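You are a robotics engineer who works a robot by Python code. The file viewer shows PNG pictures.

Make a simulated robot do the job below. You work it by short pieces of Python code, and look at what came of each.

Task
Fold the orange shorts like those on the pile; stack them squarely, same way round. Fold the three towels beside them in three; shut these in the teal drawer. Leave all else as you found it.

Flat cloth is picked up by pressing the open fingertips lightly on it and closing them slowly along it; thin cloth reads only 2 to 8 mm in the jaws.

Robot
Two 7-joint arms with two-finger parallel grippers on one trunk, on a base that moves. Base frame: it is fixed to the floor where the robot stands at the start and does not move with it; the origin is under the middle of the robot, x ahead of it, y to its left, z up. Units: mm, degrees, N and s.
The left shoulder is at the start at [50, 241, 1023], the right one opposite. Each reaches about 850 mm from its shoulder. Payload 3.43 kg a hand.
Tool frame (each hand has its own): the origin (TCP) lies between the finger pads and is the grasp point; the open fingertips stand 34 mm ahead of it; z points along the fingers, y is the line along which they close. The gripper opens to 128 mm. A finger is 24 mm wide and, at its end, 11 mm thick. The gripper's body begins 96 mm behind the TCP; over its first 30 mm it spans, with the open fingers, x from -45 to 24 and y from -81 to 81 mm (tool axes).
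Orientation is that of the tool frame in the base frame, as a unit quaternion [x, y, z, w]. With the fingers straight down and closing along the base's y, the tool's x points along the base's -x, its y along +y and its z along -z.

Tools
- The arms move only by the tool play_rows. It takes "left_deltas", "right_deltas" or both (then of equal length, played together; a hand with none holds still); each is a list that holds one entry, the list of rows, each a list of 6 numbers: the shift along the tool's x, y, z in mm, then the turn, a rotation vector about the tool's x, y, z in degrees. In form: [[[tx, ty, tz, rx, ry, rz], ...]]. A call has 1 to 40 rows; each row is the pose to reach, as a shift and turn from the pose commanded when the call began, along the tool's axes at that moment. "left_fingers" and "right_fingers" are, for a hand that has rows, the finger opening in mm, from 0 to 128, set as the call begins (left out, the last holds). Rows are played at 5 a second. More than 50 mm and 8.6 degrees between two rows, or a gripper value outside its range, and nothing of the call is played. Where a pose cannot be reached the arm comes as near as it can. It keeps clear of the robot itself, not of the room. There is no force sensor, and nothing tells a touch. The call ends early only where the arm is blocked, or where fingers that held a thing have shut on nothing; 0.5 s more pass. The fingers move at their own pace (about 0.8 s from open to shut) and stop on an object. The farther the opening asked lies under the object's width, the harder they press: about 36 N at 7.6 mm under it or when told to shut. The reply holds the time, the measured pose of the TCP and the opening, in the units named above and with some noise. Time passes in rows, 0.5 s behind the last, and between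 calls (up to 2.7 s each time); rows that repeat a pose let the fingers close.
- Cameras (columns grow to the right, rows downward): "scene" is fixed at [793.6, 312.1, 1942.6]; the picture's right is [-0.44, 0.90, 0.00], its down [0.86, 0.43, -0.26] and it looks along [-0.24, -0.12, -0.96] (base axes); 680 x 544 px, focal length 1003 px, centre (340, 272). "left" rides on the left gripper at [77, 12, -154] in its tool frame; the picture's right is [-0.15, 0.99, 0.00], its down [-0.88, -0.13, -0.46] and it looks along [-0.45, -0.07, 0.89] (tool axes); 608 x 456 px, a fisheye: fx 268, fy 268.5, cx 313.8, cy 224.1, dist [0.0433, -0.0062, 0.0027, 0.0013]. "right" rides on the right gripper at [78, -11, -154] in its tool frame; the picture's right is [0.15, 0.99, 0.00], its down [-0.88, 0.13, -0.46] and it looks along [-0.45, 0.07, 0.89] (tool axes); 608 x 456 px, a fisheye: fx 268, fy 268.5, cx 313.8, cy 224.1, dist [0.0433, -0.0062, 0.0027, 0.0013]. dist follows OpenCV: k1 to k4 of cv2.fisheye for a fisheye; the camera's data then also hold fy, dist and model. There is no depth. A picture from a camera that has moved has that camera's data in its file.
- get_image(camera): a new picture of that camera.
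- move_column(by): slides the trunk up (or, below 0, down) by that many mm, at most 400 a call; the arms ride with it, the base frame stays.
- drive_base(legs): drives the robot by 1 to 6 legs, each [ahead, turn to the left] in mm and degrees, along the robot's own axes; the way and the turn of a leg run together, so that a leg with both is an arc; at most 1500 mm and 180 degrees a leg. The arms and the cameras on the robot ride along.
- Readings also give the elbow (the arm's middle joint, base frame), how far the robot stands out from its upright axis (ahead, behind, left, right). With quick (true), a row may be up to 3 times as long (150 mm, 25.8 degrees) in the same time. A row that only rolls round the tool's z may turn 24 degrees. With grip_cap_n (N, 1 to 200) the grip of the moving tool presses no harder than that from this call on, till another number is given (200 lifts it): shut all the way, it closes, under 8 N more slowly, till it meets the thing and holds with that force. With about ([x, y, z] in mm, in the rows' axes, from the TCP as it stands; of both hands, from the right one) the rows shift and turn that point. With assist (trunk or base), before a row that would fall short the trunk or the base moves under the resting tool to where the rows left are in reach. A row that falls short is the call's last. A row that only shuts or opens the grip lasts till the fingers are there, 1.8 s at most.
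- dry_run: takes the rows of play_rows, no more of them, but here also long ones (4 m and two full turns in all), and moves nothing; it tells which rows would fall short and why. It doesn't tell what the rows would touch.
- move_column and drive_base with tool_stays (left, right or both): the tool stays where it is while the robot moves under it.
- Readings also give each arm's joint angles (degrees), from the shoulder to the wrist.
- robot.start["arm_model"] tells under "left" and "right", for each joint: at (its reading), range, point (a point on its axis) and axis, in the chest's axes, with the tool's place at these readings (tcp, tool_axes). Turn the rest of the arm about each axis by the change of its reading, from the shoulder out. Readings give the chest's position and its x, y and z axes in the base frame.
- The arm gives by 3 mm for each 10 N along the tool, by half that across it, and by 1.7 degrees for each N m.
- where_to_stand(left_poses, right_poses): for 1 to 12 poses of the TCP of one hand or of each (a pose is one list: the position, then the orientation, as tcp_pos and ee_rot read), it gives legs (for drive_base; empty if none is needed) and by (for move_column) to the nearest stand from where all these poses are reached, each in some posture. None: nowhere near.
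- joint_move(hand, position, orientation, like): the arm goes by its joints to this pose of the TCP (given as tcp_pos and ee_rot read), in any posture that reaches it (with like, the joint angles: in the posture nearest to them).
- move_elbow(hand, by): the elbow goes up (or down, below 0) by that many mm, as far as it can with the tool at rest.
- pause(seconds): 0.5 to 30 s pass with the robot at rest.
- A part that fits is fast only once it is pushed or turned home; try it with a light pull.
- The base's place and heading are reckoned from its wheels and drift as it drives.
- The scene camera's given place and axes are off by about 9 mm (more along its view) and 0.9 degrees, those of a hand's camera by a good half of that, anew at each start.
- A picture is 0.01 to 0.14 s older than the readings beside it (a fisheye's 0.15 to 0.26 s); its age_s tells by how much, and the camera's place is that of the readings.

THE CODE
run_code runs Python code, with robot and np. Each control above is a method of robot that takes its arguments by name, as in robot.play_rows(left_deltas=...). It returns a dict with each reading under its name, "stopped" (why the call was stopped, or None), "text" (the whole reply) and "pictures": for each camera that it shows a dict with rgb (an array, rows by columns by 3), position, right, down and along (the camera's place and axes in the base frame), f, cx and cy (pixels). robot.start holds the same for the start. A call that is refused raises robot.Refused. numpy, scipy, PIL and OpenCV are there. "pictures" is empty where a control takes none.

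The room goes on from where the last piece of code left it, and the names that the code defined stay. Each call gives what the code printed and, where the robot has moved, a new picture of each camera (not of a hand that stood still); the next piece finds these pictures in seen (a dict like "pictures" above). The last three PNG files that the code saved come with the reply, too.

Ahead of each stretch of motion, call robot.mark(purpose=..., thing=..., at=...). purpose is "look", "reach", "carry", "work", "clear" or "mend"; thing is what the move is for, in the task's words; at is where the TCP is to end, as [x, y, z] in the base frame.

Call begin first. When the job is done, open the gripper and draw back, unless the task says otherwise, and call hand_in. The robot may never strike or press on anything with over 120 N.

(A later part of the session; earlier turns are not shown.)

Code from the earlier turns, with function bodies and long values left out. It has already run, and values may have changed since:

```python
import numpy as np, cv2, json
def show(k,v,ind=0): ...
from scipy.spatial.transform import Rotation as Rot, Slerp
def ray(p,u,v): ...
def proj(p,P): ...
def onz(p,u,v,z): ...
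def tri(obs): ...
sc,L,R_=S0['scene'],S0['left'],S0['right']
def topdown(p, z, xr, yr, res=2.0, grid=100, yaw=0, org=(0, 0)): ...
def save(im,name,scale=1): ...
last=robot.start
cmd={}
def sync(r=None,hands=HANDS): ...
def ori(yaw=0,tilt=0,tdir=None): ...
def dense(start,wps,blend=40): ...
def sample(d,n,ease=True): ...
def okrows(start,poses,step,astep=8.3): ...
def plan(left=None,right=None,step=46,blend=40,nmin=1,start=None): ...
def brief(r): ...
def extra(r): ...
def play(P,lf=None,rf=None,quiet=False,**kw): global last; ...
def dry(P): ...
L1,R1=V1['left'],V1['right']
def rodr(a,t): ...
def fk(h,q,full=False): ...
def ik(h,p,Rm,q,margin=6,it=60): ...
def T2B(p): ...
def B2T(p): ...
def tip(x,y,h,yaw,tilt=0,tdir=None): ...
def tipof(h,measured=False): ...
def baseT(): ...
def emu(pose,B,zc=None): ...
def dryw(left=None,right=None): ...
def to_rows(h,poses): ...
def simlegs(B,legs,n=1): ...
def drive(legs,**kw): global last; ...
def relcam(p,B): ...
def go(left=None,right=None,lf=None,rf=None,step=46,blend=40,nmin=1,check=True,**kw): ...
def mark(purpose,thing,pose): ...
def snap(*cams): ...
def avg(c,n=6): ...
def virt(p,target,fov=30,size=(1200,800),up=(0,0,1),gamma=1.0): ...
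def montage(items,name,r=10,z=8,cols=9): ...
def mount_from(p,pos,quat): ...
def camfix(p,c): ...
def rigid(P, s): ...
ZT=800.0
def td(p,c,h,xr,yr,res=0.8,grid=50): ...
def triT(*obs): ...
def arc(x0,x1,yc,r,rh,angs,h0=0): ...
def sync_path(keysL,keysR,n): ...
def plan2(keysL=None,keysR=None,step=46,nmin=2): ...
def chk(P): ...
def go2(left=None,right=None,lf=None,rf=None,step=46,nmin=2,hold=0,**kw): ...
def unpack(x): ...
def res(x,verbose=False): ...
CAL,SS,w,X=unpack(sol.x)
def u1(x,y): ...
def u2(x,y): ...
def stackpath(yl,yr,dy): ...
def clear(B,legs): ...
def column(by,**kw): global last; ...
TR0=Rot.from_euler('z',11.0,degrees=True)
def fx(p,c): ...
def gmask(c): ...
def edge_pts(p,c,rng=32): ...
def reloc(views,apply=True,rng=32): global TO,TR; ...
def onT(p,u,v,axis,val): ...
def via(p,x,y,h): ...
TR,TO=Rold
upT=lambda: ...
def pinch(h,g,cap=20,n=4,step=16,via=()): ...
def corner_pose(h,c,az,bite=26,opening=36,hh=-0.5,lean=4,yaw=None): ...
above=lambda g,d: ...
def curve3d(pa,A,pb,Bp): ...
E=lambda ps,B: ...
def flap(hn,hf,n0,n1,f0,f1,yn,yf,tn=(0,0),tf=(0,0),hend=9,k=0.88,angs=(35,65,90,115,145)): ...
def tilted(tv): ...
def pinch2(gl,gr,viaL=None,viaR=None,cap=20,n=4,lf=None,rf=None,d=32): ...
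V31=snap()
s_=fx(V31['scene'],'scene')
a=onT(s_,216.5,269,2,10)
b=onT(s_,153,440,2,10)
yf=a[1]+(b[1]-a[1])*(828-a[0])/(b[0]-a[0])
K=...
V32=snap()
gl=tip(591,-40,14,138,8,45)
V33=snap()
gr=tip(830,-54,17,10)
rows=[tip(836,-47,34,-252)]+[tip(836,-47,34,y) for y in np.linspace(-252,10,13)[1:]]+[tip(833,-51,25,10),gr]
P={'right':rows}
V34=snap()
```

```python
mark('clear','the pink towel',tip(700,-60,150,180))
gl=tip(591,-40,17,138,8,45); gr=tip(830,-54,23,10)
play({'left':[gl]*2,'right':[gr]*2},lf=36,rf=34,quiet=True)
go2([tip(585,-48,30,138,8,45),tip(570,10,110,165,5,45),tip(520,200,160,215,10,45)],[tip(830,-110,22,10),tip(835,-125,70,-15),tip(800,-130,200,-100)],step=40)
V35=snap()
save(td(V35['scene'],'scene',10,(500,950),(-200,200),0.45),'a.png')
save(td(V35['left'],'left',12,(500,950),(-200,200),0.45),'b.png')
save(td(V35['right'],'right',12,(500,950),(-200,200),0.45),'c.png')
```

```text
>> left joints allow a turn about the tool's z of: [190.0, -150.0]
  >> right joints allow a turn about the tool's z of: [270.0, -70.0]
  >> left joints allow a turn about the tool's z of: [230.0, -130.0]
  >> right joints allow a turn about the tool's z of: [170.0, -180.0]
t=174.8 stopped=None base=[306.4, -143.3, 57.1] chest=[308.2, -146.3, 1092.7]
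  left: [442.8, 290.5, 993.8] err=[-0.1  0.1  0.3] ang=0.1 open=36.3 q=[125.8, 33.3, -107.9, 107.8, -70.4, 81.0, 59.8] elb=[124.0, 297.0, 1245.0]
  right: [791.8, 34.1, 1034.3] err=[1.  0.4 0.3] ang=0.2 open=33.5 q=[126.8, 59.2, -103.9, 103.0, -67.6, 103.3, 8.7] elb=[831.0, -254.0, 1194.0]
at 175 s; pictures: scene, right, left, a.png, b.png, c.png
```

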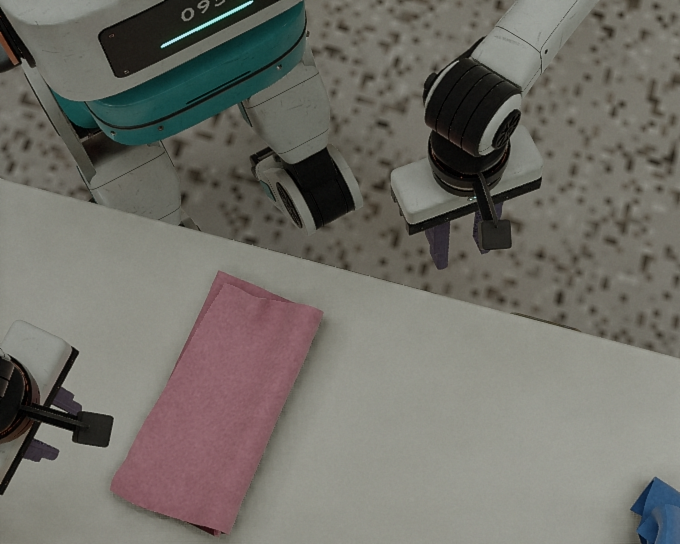

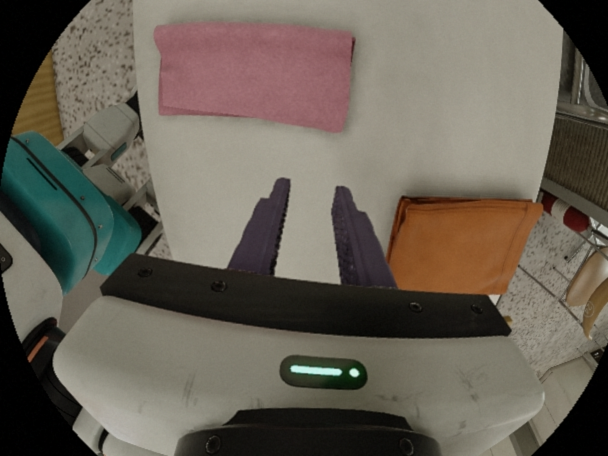

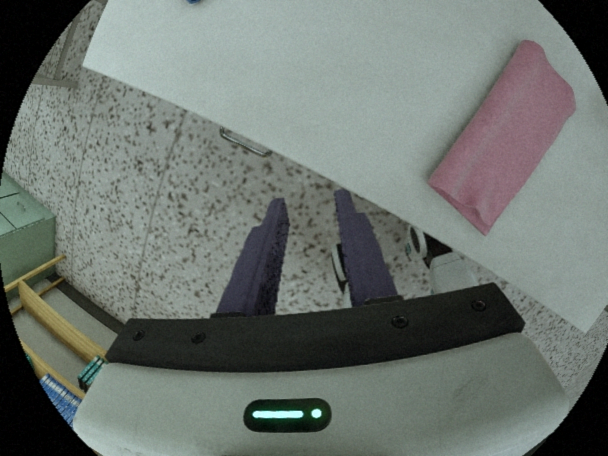

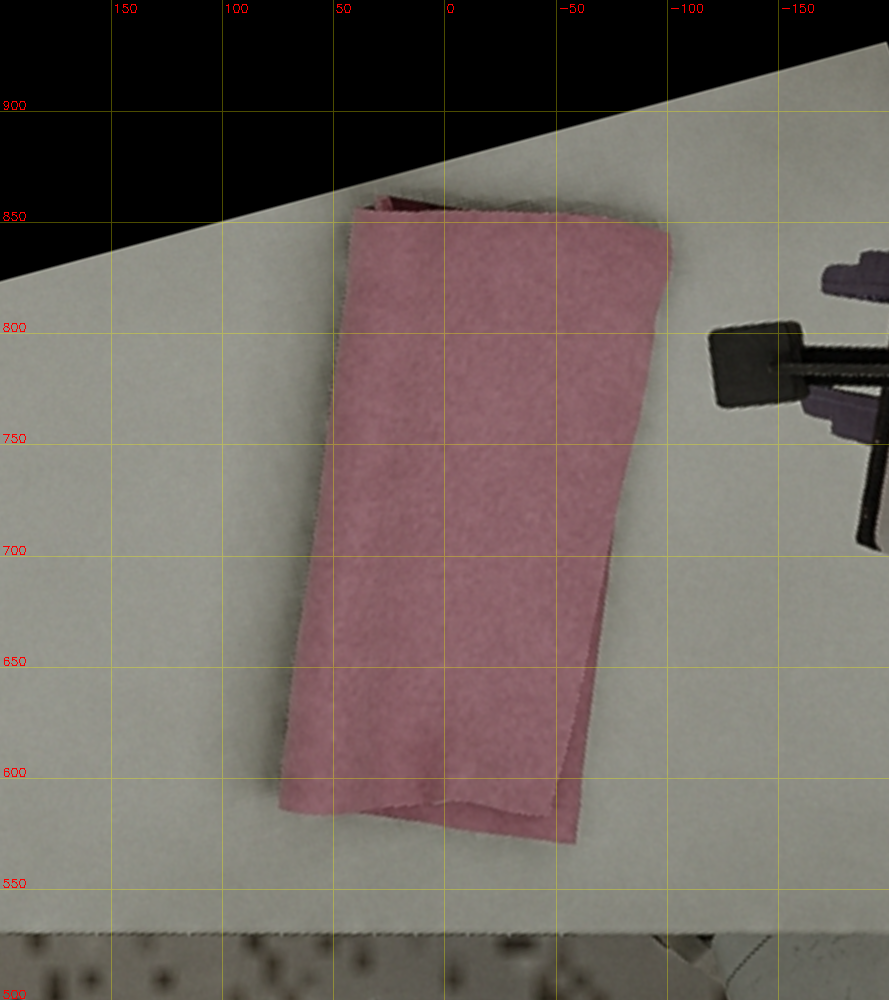

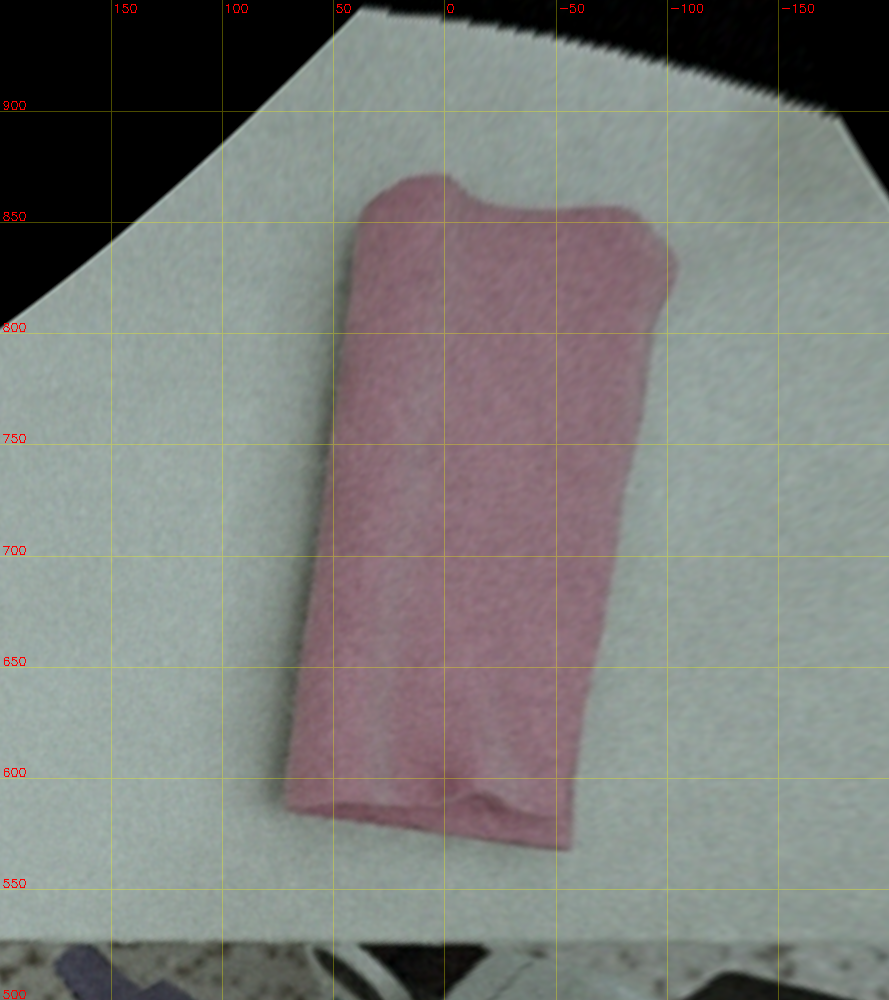

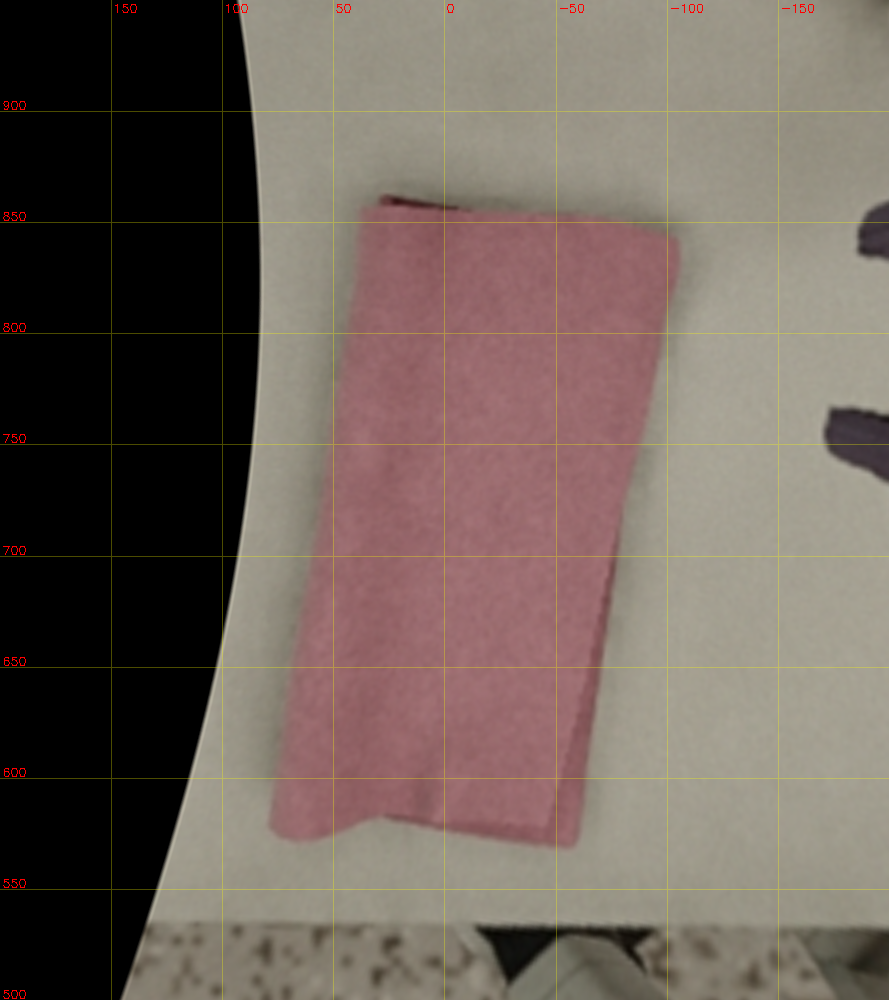

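```python
def old(p,c):  # a picture from the start stand, brought into the present frame
    q=camfix(p,CAL[c]); M=TR*TR0.inv(); q['position']=M.apply(q['position'])+TO
    for k in ('right','down','along'): q[k]=M.apply(q[k])
    return q
L35=avg('left',5)
tg=T2B([510,350,680])
vs=[virt(old(L,'left'),tg,24,(700,450),up=(0,0,1),gamma=0.7),virt(old(R_,'right'),tg,18,(700,450),up=(0,0,1),gamma=0.7),virt(fx(L35,'left'),tg,22,(700,450),up=upT(),gamma=0.7),virt(old(R1,'right'),tg,16,(700,450),up=(0,0,1),gamma=0.7)]
save(np.vstack([np.hstack([v['rgb'] for v in vs[:2]]),np.hstack([v['rgb'] for v in vs[2:]])]),'a.png')
```

```text
at 175 s; pictures: a.png
```

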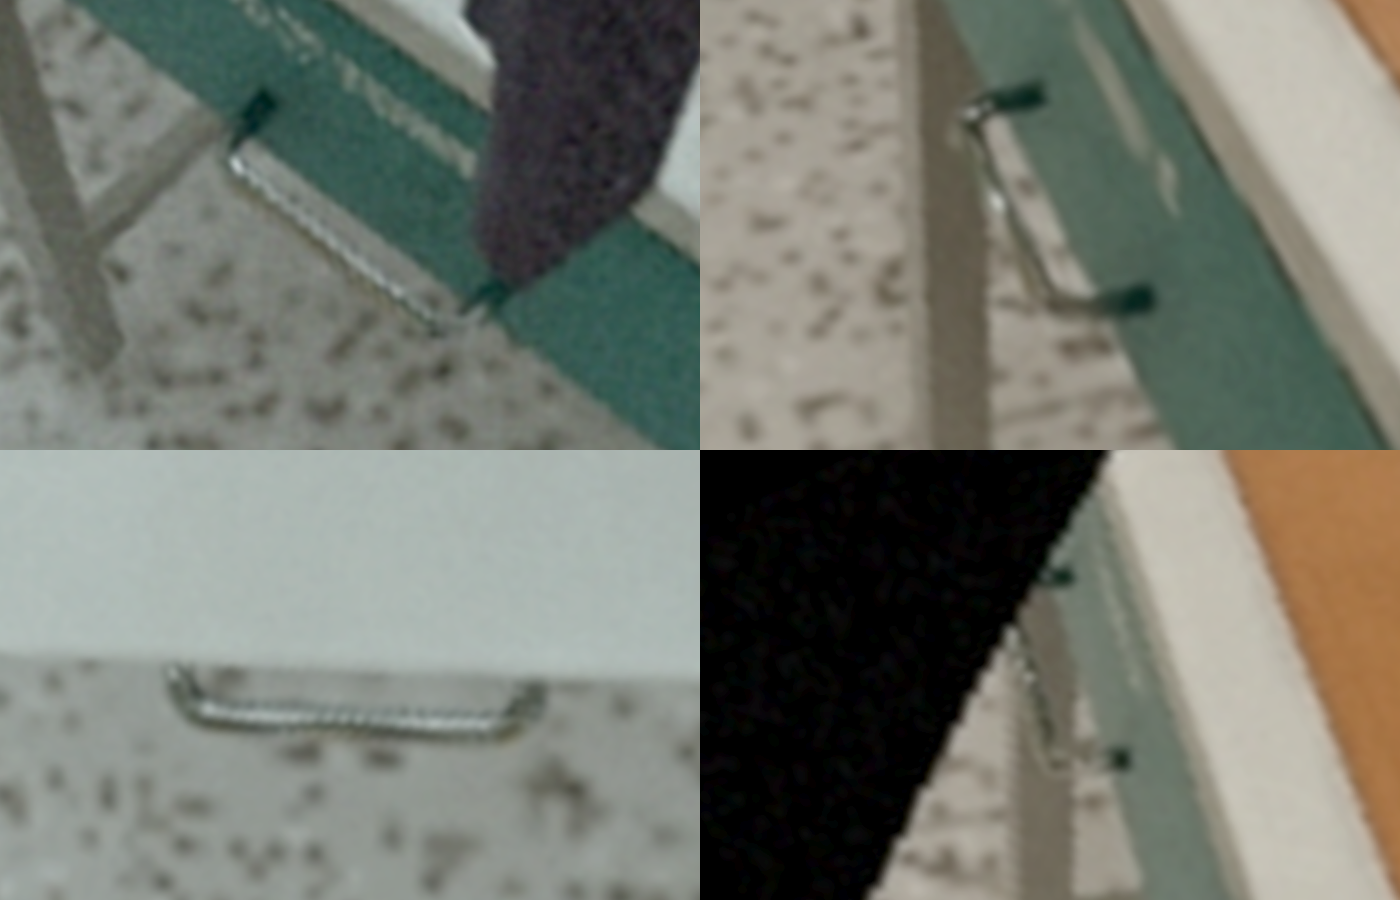

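```python
print('left bend',triT((vs[0],232,170),(vs[1],268,122),(vs[2],195,265)))
print('right bend',triT((vs[0],440,333),(vs[1],350,305),(vs[2],510,283),(vs[3],358,315)))
print('left foot',triT((vs[0],266,98),(vs[1],336,93),(vs[3],366,127)))
print('right foot',triT((vs[1],445,297),(vs[3],422,310),(vs[0],505,288)))
print('BR',triT((old(L,'left'),294,207),(old(R_,'right'),424,190),(old(R1,'right'),486,41)))
print('BL',onT(old(L,'left'),517,142,0,529),'TL',onT(old(L,'left'),554,155,0,529),'TR',onT(old(R_,'right'),449,215,0,529))
def tcp(x,y,h,yaw,tilt=0,tdir=None):
    return (T2B([x,y,ZT+h]),TR*ori(yaw,tilt,tdir))
for yaw,tl in ((90,50),(90,65),(270,50)):
    print(yaw,tl); r=dryw([tcp(430,330,20,(215+yaw)/2,tl/2,0),tcp(440,347,-75,yaw,tl,0),tcp(492,347,-117,yaw,tl,0),tcp(350,347,-117,yaw,tl,0),tcp(200,347,-117,yaw,tl,0)])
```

```text
left bend (array([ 497.3,  390.6, -108.3]), [2.4, 1.4, 1.8])
right bend (array([ 497.8,  302.6, -112.1]), [1.1, 5.1, 1.0, 6.4])
left foot (array([ 524.4,  398.6, -111.7]), [0.4, 3.7, 3.9])
right foot (array([ 522.8,  296.2, -110.2]), [3.5, 3.7, 1.8])
BR (array([ 528. ,   86.5, -154.2]), [3.5, 3.3, 5.5])
BL [ 529.   607.7 -148.7] TL [529.  608.5 -31. ] TR [529.   90.5 -39.3]
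90 50
every row is in reach
90 65
every row is in reach
270 50
every row is in reach
at 175 s; pictures: scene
```

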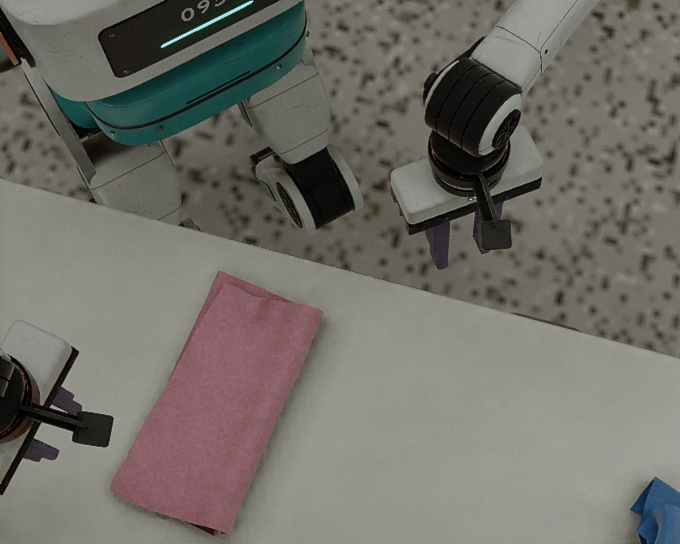

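```python
def bar(x,d,tl=65,y=347,hh=-110):
    R=TR*ori(90,tl,0); return (T2B([x,y,ZT+hh])+R.apply([0,0,d-34]),R)
mark('reach','the teal drawer: handle',bar(497,14))
go2([tcp(430,300,60,160,28,0),bar(497,-45)],lf=30)
L36=avg('left',4); S36=avg('scene',3)
q=fx(L36,'left'); im=cv2.resize(L36['rgb'],None,fx=3,fy=3,interpolation=cv2.INTER_CUBIC)
for P in ([497,391,690],[497,347,690],[497,303,690],[526,398,690],[526,296,690]):
    u,v=proj(q,T2B(P))[0]; cv2.circle(im,(int(u*3+1),int(v*3+1)),4,(255,0,0),-1)
save(im[200:950,450:1450],'a.png')
```

```text
>> left joints allow a turn about the tool's z of: [120.0, -250.0]
t=179.1 stopped=None base=[306.4, -143.3, 57.1] chest=[308.1, -146.4, 1094.0]
  left: [322.4, 418.2, 723.4] err=[ 0.4 -0.2  0. ] ang=0.1 open=30.3 q=[75.7, 71.5, -126.9, 95.7, -130.3, -26.1, -71.4] elb=[-52.0, 273.0, 1054.0]
  right: [791.8, 34.1, 1034.0] err=[ 1.   0.4 -0. ] ang=0.3 open=33.5 q=[126.7, 59.3, -104.0, 103.2, -67.7, 103.1, 8.5] elb=[831.0, -254.0, 1195.0]
at 179 s; pictures: scene, left, a.png
```

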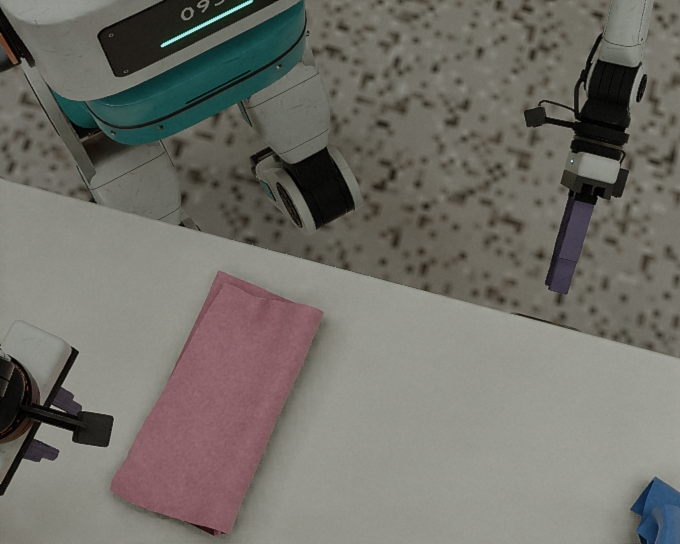

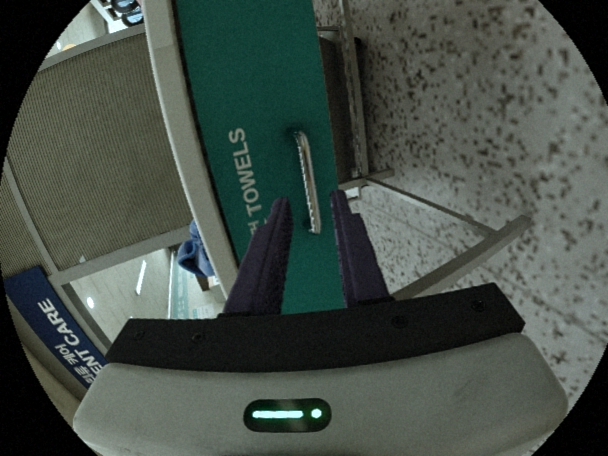

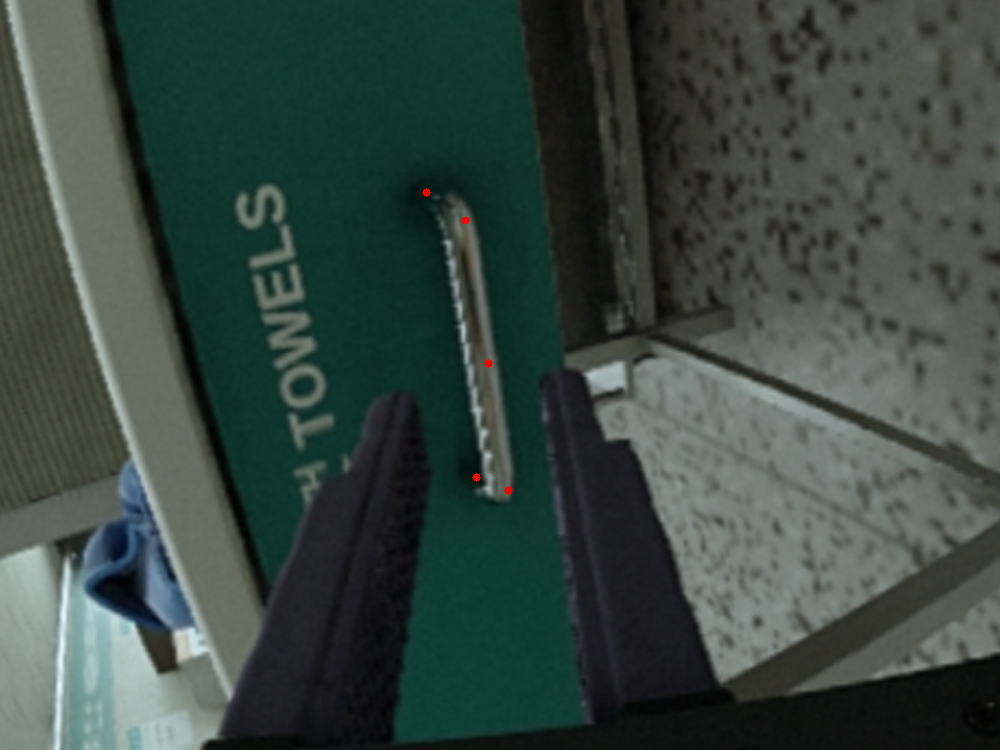

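```python
g=bar(497,14,hh=-108.5)
go2([g],step=22,quiet=True)
play({'left':[g]*2},lf=0,grip_cap_n=30)
assert 5<last['left_opening']<16
mark('work','the teal drawer: pull open',bar(257,14,hh=-108.5))
go2([bar(257,14,hh=-108.5)],step=24)
V37=snap()
save(td(V37['scene'],'scene',-130,(150,700),(-50,700),0.65),'a.png')
```

```text
>> left joints allow a turn about the tool's z of: [120.0, -250.0]
  >> left joints allow a turn about the tool's z of: [120.0, -250.0]
t=182.4 stopped=None base=[306.4, -143.3, 57.1] chest=[308.1, -146.3, 1094.0]
  left: [374.6, 430.4, 700.2] err=[0.4 0.4 0.2] ang=0.2 open=8.8 q=[69.6, 61.7, -120.9, 88.9, -122.5, -24.2, -75.8] elb=[-9.0, 295.0, 1028.0]
  right: [791.8, 34.2, 1034.1] err=[1.  0.5 0.1] ang=0.3 open=33.5 q=[126.7, 59.3, -104.0, 103.2, -67.7, 103.1, 8.5] elb=[831.0, -254.0, 1195.0]
  >> left joints allow a turn about the tool's z of: [100.0, -230.0]
t=185.5 stopped=None base=[306.4, -143.3, 57.1] chest=[308.2, -145.9, 1093.0]
  left: [141.1, 380.5, 700.1] err=[1.3 2.4 0.1] ang=0.1 open=8.8 q=[63.1, 87.9, -127.4, 87.2, -147.4, -49.6, -65.0] elb=[-117.0, 210.0, 1070.0]
  right: [791.9, 34.6, 1034.0] err=[ 1.1  0.9 -0. ] ang=0.3 open=33.5 q=[126.8, 59.3, -103.9, 103.1, -67.7, 103.2, 8.5] elb=[831.0, -254.0, 1194.0]
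at 186 s; pictures: scene, left, a.png
```

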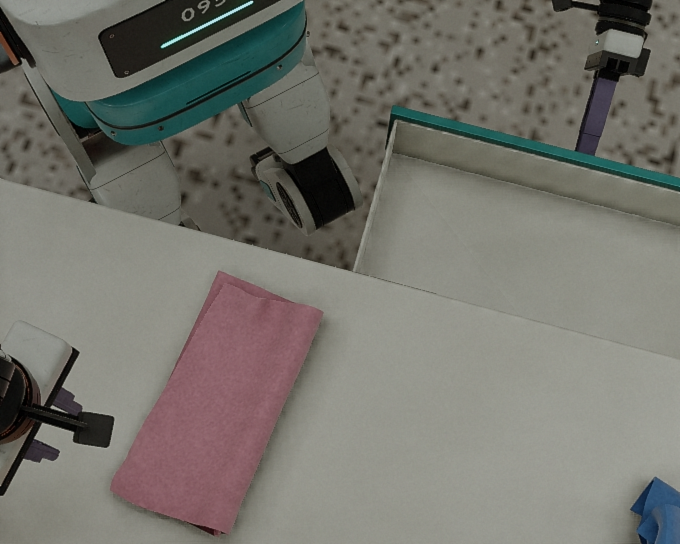

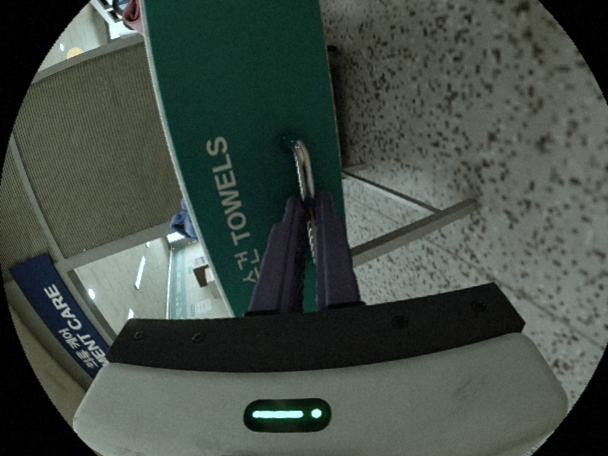

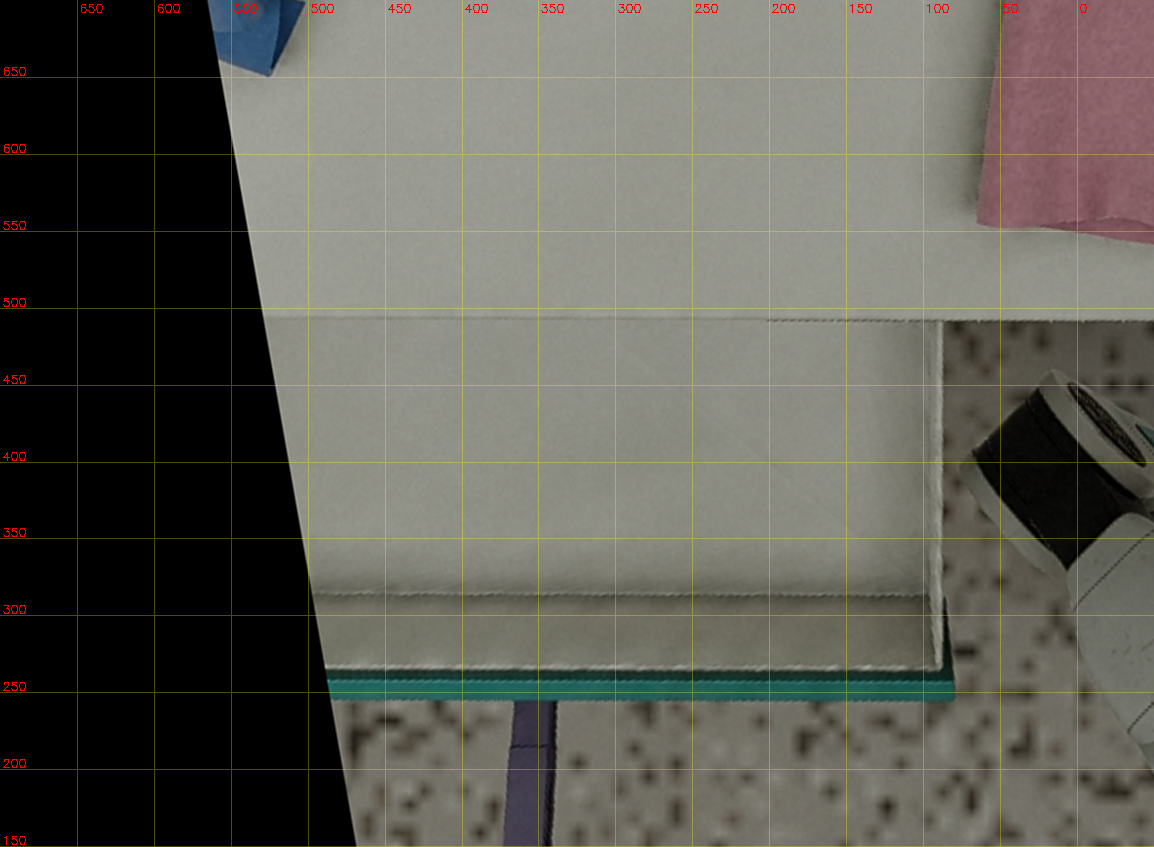

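```python
mark('work','the teal drawer: pull open',bar(157,14,hh=-108.5))
go2([bar(157,14,hh=-108.5)],step=14,lf=0,grip_cap_n=12)
V38=snap()
save(td(V38['scene'],'scene',-148,(50,700),(-50,700),0.7),'a.png')
```

```text
>> left joints allow a turn about the tool's z of: [100.0, -240.0]
t=187.8 stopped=None base=[306.4, -143.3, 57.1] chest=[308.1, -145.8, 1093.0]
  left: [43.3, 359.4, 700.1] err=[1.1 2.9 0.1] ang=0.4 open=8.8 q=[56.3, 90.6, -130.9, 75.9, -146.1, -66.3, -67.1] elb=[-126.0, 197.0, 1075.0]
  right: [791.8, 34.7, 1034.0] err=[ 1.  1. -0.] ang=0.4 open=33.5 q=[126.8, 59.3, -103.9, 103.1, -67.7, 103.2, 8.5] elb=[831.0, -254.0, 1194.0]
at 188 s; pictures: scene, left, a.png
```

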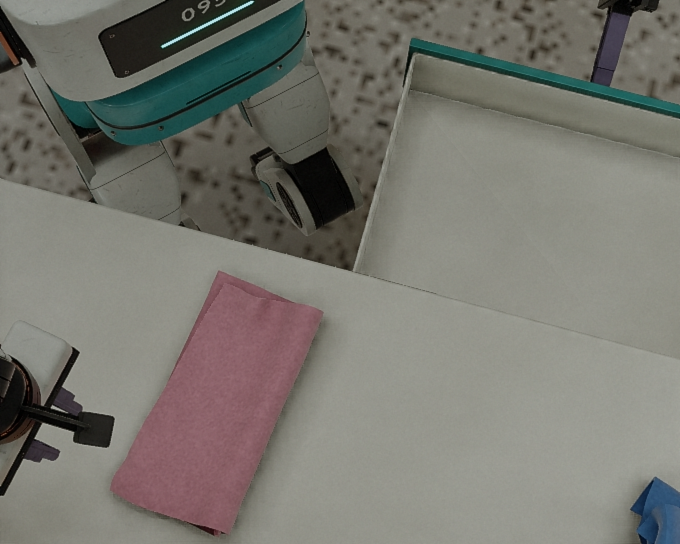

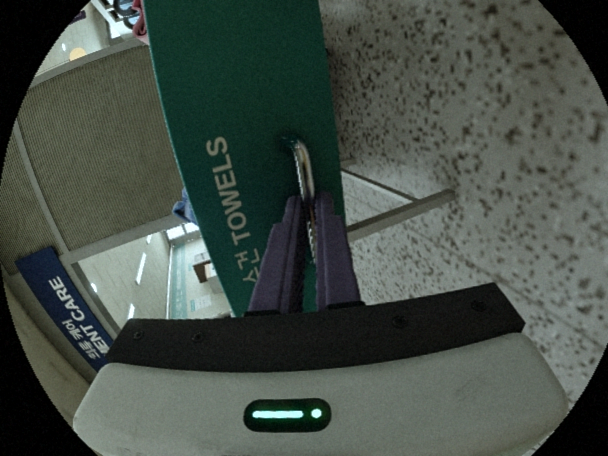

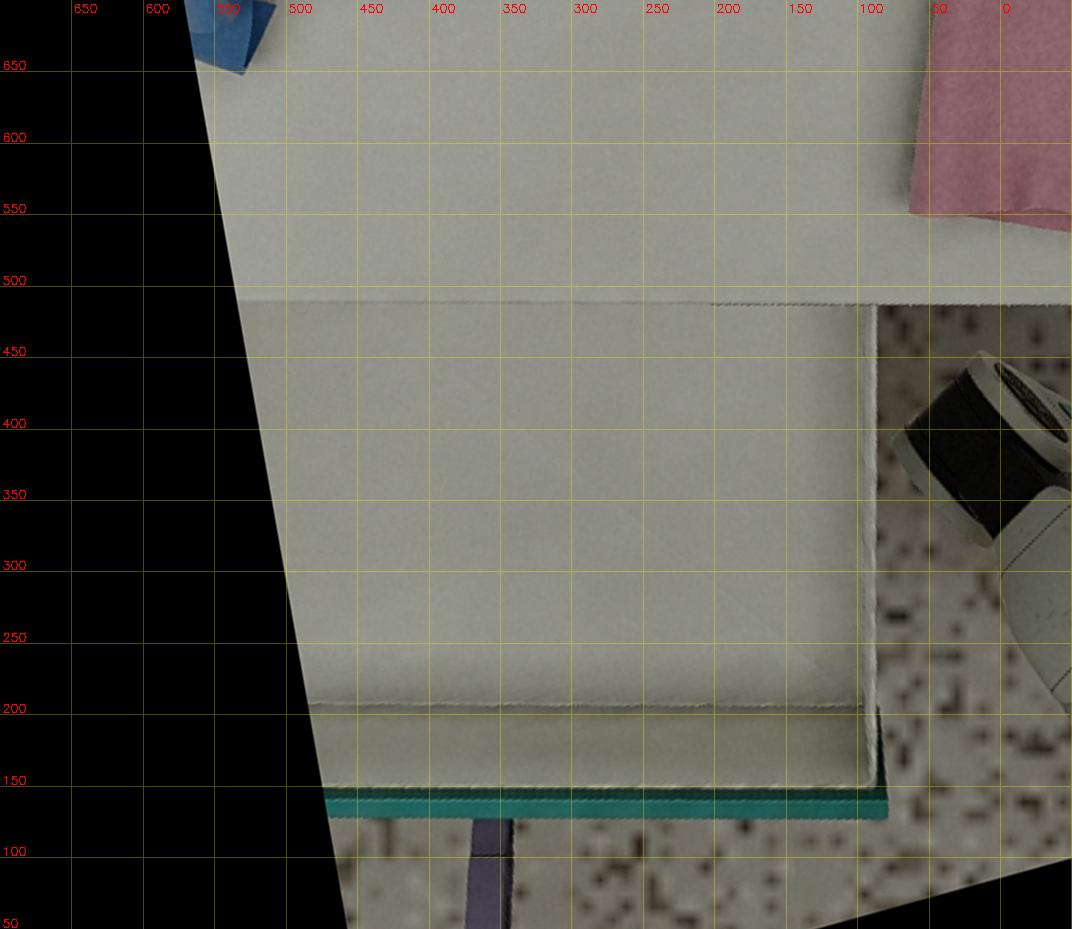

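```python
def pair(cx,cy,az,h,half=102,tl=(0,0),tr=(0,0)):
    u=np.array([np.cos(np.radians(az)),np.sin(np.radians(az))]); a=np.array([cx,cy])-half*u; b=np.array([cx,cy])+half*u
    return tip(a[0],a[1],h,180+az,*tl),tip(b[0],b[1],h,-180+az,*tr)
def pairs(lst,**kw):
    z=[pair(*p,**kw) for p in lst]; return [a for a,b in z],[b for a,b in z]
BD=(292,-103,88)
KLd,KRd=pairs([(470,325,35,70),(400,420,15,60),(360,474,0,20),(360,474,0,-140)])
gl,gr=pair(715,-14,-7.7,6)
KL=[bar(157,-35,hh=-108.5),tcp(140,330,40,110,40,0),tcp(380,170,130,145,15,0),above(gl,45)]
KR=[tip(805,-125,190,-105),tip(812,-100,160,-130),tip(818,-60,110,-160),above(gr,45)]
r=dryw(KL+[gl,above(gl,70)]+E(KLd,BD),KR+[gr,above(gr,70)]+E(KRd,BD))
assert 'every row is in reach' in r['text']
mark('clear','the teal drawer: handle',KL[0])
play({'left':[cmd['left']]},lf=32,quiet=True)
go2(KL[:1],step=30,quiet=True)
mark('reach','the folded pink towel',gl)
go2(KL[1:],KR[1:],lf=58,rf=58)
V39=snap()
save(td(V39['left'],'left',10,(520,920),(-200,200),0.45),'a.png')
save(td(V39['right'],'right',10,(520,920),(-200,200),0.45),'b.png')
```

```text
left hand would fall short: row 3, 4, 5, 6, 7, 8, 9, 10 (row 3: joint 2, 5 at its end (1 is at the shoulder); short by 162.0 mm and 23.0 degrees; another posture of the arm reaches the last pose; with assist the robot looks for a place from which the rows are in reach)
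Traceback (most recent call last):
  File "code78", line 13, in <module>
    assert 'every row is in reach' in r['text']
           ^^^^^^^^^^^^^^^^^^^^^^^^^^^^^^^^^^^^
AssertionError
at 188 s; pictures: scene
```

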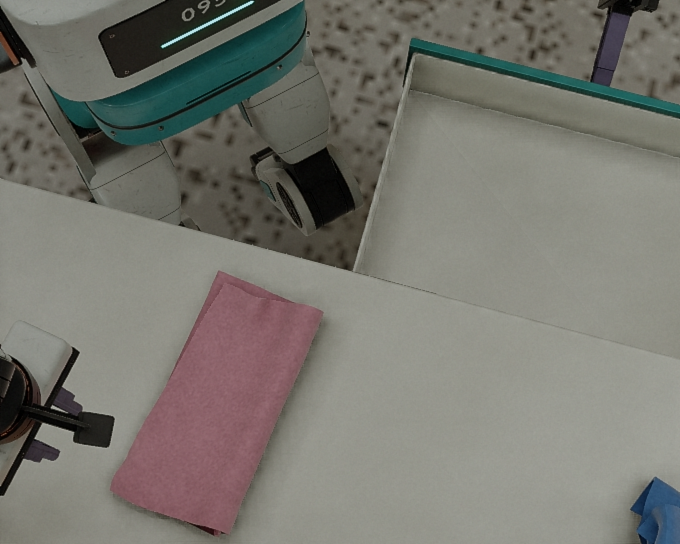

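```python
opts={'A':[bar(157,-35,hh=-108.5),tip(100,350,-90,90,25,0),tip(100,350,-20,90,0,0),tip(160,330,80,100),tip(400,170,120,145),above(gl,45)],
'B':[bar(157,-35,hh=-108.5),tip(110,370,-70,90,30,0),tip(130,400,30,95,10,90),tip(230,330,90,110,5,90),tip(430,170,120,145),above(gl,45)],
'C':[bar(157,-35,hh=-108.5),tip(120,350,-40,90,55,0),tip(250,350,30,90,55,0),tip(430,330,60,120,35,0),tip(520,150,100,155,10,0),above(gl,45)]}
for k,w in opts.items(): print(k); r=dryw(w)
```

```text
A
left hand would fall short: row 3, 4, 5, 6 (row 3: joint 2, 5 at its end (1 is at the shoulder); short by 12.0 mm and 4.0 degrees; another posture of the arm reaches the last pose; with assist the robot looks for a place from which the rows are in reach)
B
left hand would fall short: row 3, 4, 5, 6 (row 3: joint 2, 5 at its end (1 is at the shoulder); short by 32.0 mm and 9.0 degrees; another posture of the arm reaches the last pose; with assist the robot looks for a place from which the rows are in reach)
C
left hand would fall short: row 5, 6 (row 5: joint 2, 5 at its end (1 is at the shoulder); short by 192.0 mm and 39.0 degrees; another posture of the arm reaches the last pose; with assist the robot looks for a place from which the rows are in reach)
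at 188 s; pictures: scene
```

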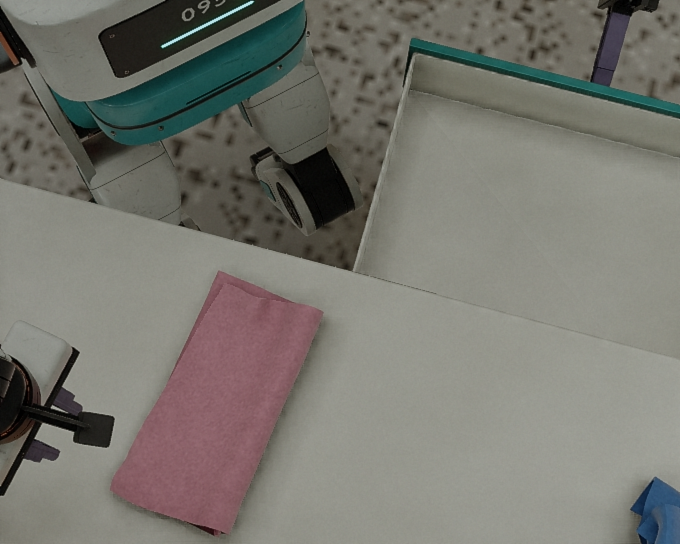

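```python
def chestT():
    return np.array(last['chest position'],float),np.array(last['chest axes'],float).T
def fkB(h,q):
    c,A=chestT(); p,Rm=fk(h,q); return (c+A@p,Rot.from_matrix(A@Rm))
def ikB(h,pose,q,margin=6):
    c,A=chestT(); return ik(h,A.T@(pose[0]-c),A.T@pose[1].as_matrix(),q,margin)[:2]
def tipT(pose): return B2T(pose[0]+pose[1].apply([0,0,34]))-[0,0,ZT]
q0=np.array(last['left_joint angles'])
p1=bar(157,-35,hh=-108.5); p2=tip(120,350,-10,90,55,0)
q1,e1=ikB('left',p1,q0); q2,e2=ikB('left',p2,q1); p3=tip(480,170,130,150,5,0); q3,e3=ikB('left',p3,[120,20,-110,105,-72,75,10]); print(q1,q2,q3,e1,e2,e3)
W=[fkB('left',q2+(q3-q2)*t) for t in np.linspace(0,1,11)[1:]]
for w in W: print(tipT(w),TR.inv().apply(w[1].apply([0,0,1]))*10)
r=dryw([p1,p2]+W+[above(gl,45)])
```

```text
[  55.6   94.5 -131.8   72.3 -149.2  -73.1  -65.3] [  20.4  114.3  -89.3   91.5 -157.4  -62.4  -54.9] [ 123.7   39.3 -108.3  115.7  -67.4   78.5   -3.6] 0.12233127262815173 0.07590990607418527 0.00424121721990212
[187.  405.4 -30.6] [ 8.5  1.8 -4.9]
[257.6 446.4 -39.6] [ 8.5  3.  -4.4]
[332.6 466.9 -39.4] [ 8.3  3.5 -4.3]
[410.  462.9 -29.6] [ 8.2  3.3 -4.7]
[482.2 433.5 -10. ] [ 8.1  2.5 -5.3]
[538.6 382.3  17.1] [ 7.7  1.3 -6.2]
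[568.9 317.8  47.1] [ 6.9 -0.  -7.2]
[567.6 253.   75.6] [ 5.4 -0.9 -8.4]
[535.6 200.9 101.7] [ 3.4 -0.9 -9.4]
[480. 170. 130.] [  0.9  -0.  -10. ]
every row is in reach
at 188 s; pictures: scene
```

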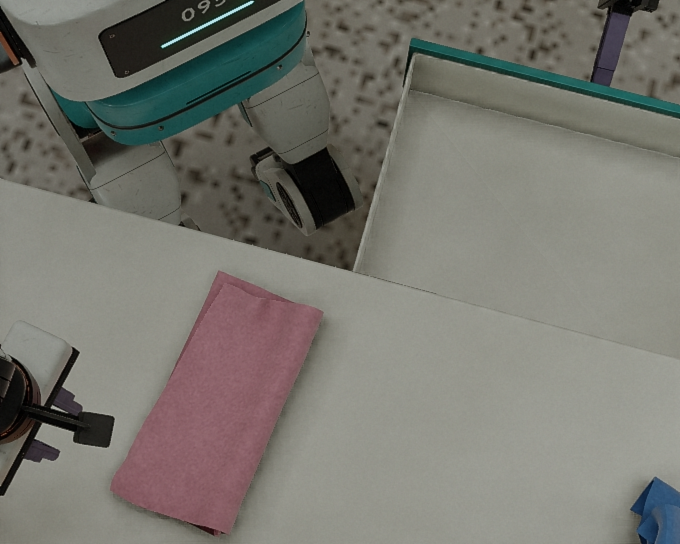

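```python
KL=[p1,tip(120,355,20,90,55,0)]+[above(w,d) for w,d in zip(W[:8],[75,75,75,75,72,66,56,40])]+[tip(590,120,100,160,10,0),above(gl,45)]
r=dryw(KL+[gl,above(gl,70)]+E(KLd,BD),[cmd['right']]*(len(KL)-3)+KR[1:]+[gr,above(gr,70)]+E(KRd,BD))
assert 'every row is in reach' in r['text']
mark('clear','the teal drawer: handle',KL[0])
play({'left':[cmd['left']]},lf=32,quiet=True)
go2(KL[:1],step=30,quiet=True)
mark('reach','the folded pink towel',gl)
go(KL[1:],KR[1:],lf=58,rf=58)
V39=snap()
save(td(V39['left'],'left',10,(520,920),(-200,200),0.45),'a.png')
save(td(V39['right'],'right',10,(520,920),(-200,200),0.45),'b.png')
```

```text
left hand would fall short: row 11, 12, 13, 14, 15, 16, 17, 18 (row 11: joint 1, 2 at its end (1 is at the shoulder); short by 48.0 mm and 8.0 degrees; another posture of the arm reaches the last pose; with assist the robot looks for a place from which the rows are in reach)
Traceback (most recent call last):
  File "code81", line 4, in <module>
    assert 'every row is in reach' in r['text']
           ^^^^^^^^^^^^^^^^^^^^^^^^^^^^^^^^^^^^
AssertionError
at 188 s; pictures: scene
```

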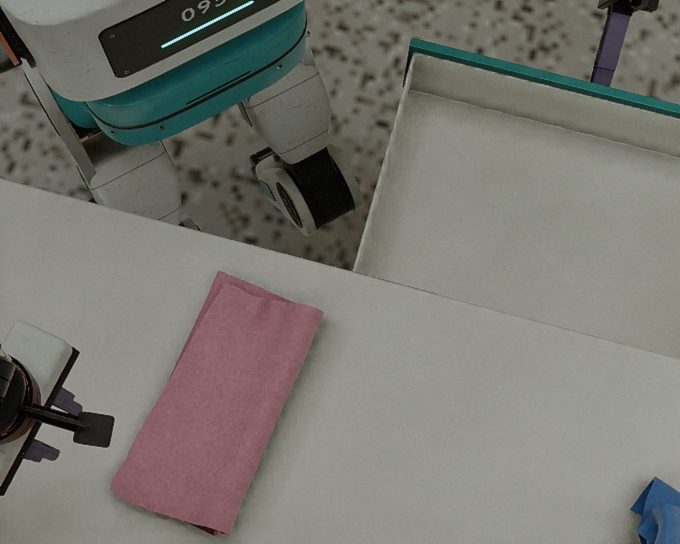

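```python
mark('clear','the teal drawer: handle',tip(125,355,55,90,55,0))
play({'left':[cmd['left']]},lf=32,quiet=True)
go2([p1,tip(125,355,55,90,55,0)],step=40)
qa=np.array(last['left_joint angles'])
for p3 in (tip(590,60,110,168,5,0),tip(560,120,130,160,5,0)):
    q3,e3=ikB('left',p3,[120,10,-110,105,-72,72,40]); print(q3,e3)
    print(np.array([tipT(fkB('left',qa+(q3-qa)*t)) for t in np.linspace(0,1,11)]))
```

```text
>> left joints allow a turn about the tool's z of: [100.0, -240.0]
  >> left joints allow a turn about the tool's z of: [120.0, -250.0]
t=190.7 stopped=None base=[306.4, -143.3, 57.1] chest=[308.1, -146.3, 1093.7]
  left: [0.4, 354.8, 874.6] err=[ 0.7 -0.5  0.1] ang=0.2 open=31.9 q=[14.2, 123.8, -82.1, 96.0, -155.3, -66.0, -51.0] elb=[-112.0, 142.0, 1246.0]
  right: [791.8, 34.2, 1034.1] err=[1.  0.5 0.1] ang=0.3 open=33.5 q=[126.6, 59.3, -103.9, 103.2, -67.8, 103.2, 8.6] elb=[831.0, -254.0, 1194.0]
[ 118.2   11.1 -104.7  100.   -66.9   73.7   26.6] 0.07468343358360759
[[125.5 354.   54.4]
 [185.5 410.   17.4]
 [259.7 450.5 -10.2]
 [349.5 467.5 -26.6]
 [450.  455.1 -27.6]
 [548.3 410.7 -11.6]
 [627.2 338.3  17. ]
 [672.3 249.6  49.1]
 [677.1 162.8  75.6]
 [645.8  95.9  93.8]
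 [590.   60.  110. ]]
[ 119.5   22.  -104.9  103.   -66.5   77.2   11.2] 0.017229962965864935
[[125.5 354.   54.4]
 [180.2 413.1  21.6]
 [245.9 457.5  -2.9]
 [325.4 480.  -18.7]
 [415.8 475.  -21.7]
 [506.6 440.2  -9.2]
 [582.3 378.7  16.3]
 [628.4 300.5  48. ]
 [637.5 221.5  78.1]
 [611.6 157.9 103.9]
 [560.  120.  130. ]]
at 191 s; pictures: scene, left
```

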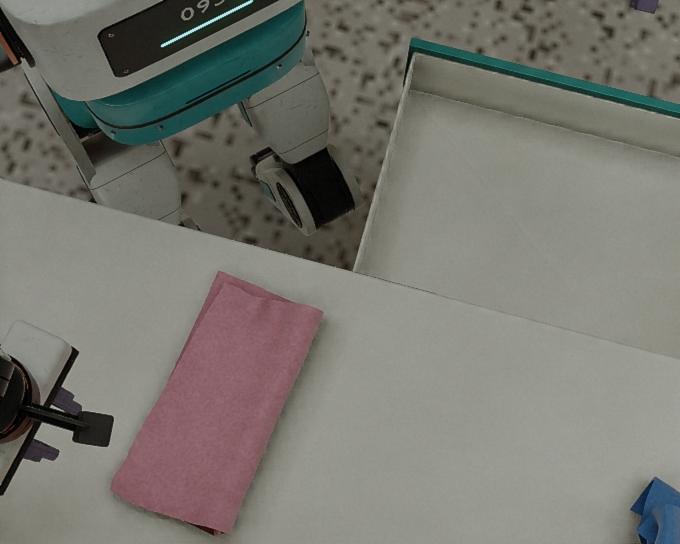

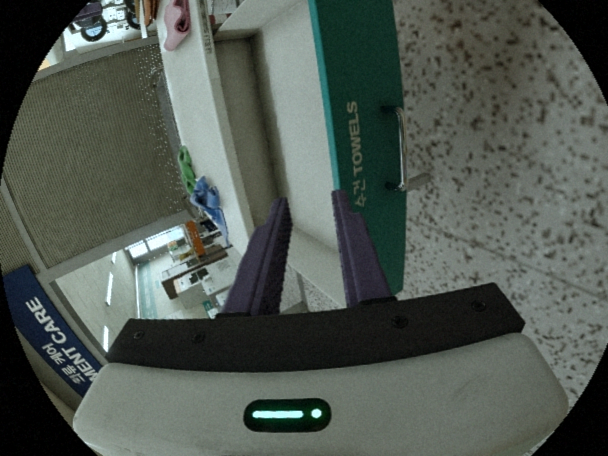

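```python
import inspect
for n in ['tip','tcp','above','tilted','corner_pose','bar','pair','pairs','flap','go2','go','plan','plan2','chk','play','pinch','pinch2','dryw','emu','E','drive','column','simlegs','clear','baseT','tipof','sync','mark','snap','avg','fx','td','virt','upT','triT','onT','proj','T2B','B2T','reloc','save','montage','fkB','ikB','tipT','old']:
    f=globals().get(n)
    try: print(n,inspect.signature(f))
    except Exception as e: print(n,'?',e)
print({k:v for k,v in last.items() if k not in('pictures','text')})
p=snap()
print(type(p))
```

```text
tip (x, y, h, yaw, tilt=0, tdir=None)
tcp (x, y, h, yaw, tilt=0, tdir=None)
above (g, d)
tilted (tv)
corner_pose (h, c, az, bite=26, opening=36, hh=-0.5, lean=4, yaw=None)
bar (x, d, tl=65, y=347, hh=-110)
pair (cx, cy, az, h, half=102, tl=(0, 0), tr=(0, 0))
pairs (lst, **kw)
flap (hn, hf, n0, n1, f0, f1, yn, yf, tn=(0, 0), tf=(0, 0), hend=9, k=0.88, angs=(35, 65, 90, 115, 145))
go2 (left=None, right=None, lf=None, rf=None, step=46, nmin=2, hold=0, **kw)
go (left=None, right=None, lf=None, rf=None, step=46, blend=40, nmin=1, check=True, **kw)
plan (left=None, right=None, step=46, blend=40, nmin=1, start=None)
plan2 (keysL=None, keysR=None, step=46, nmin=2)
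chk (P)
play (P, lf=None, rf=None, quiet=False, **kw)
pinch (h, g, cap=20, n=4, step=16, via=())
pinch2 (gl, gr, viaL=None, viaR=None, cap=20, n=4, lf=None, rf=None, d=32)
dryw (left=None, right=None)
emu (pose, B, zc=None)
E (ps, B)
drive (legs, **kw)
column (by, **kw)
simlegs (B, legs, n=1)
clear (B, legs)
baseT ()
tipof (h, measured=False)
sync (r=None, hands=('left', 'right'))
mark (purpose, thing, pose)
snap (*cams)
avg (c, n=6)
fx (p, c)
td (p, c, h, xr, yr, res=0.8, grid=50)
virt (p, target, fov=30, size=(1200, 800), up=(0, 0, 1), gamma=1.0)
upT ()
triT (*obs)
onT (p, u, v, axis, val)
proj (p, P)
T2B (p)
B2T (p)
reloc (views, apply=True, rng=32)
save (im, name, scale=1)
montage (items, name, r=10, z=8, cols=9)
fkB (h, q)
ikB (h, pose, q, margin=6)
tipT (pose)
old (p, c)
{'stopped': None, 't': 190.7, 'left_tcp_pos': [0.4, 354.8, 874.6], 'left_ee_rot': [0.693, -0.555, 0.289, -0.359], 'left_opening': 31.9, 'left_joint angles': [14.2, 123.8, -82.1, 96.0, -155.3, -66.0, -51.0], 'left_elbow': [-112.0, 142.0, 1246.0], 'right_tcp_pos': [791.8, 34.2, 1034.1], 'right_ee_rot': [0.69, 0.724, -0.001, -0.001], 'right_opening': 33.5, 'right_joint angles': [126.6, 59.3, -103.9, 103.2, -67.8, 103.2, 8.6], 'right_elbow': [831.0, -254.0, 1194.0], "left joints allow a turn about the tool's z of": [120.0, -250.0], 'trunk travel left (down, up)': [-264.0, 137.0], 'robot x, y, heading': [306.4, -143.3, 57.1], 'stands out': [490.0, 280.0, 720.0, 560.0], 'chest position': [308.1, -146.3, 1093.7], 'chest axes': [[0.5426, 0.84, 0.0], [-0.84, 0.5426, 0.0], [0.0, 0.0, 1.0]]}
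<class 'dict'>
at 191 s; pictures: none, as the robot has not moved
```

```python
print(p.keys())
for k in p: save(p[k]['rgb'],k+'.png',2 if k=='scene' else 1.5)
```

```text
dict_keys(['left', 'right', 'scene'])
at 191 s; pictures: left.png, right.png, scene.png
```

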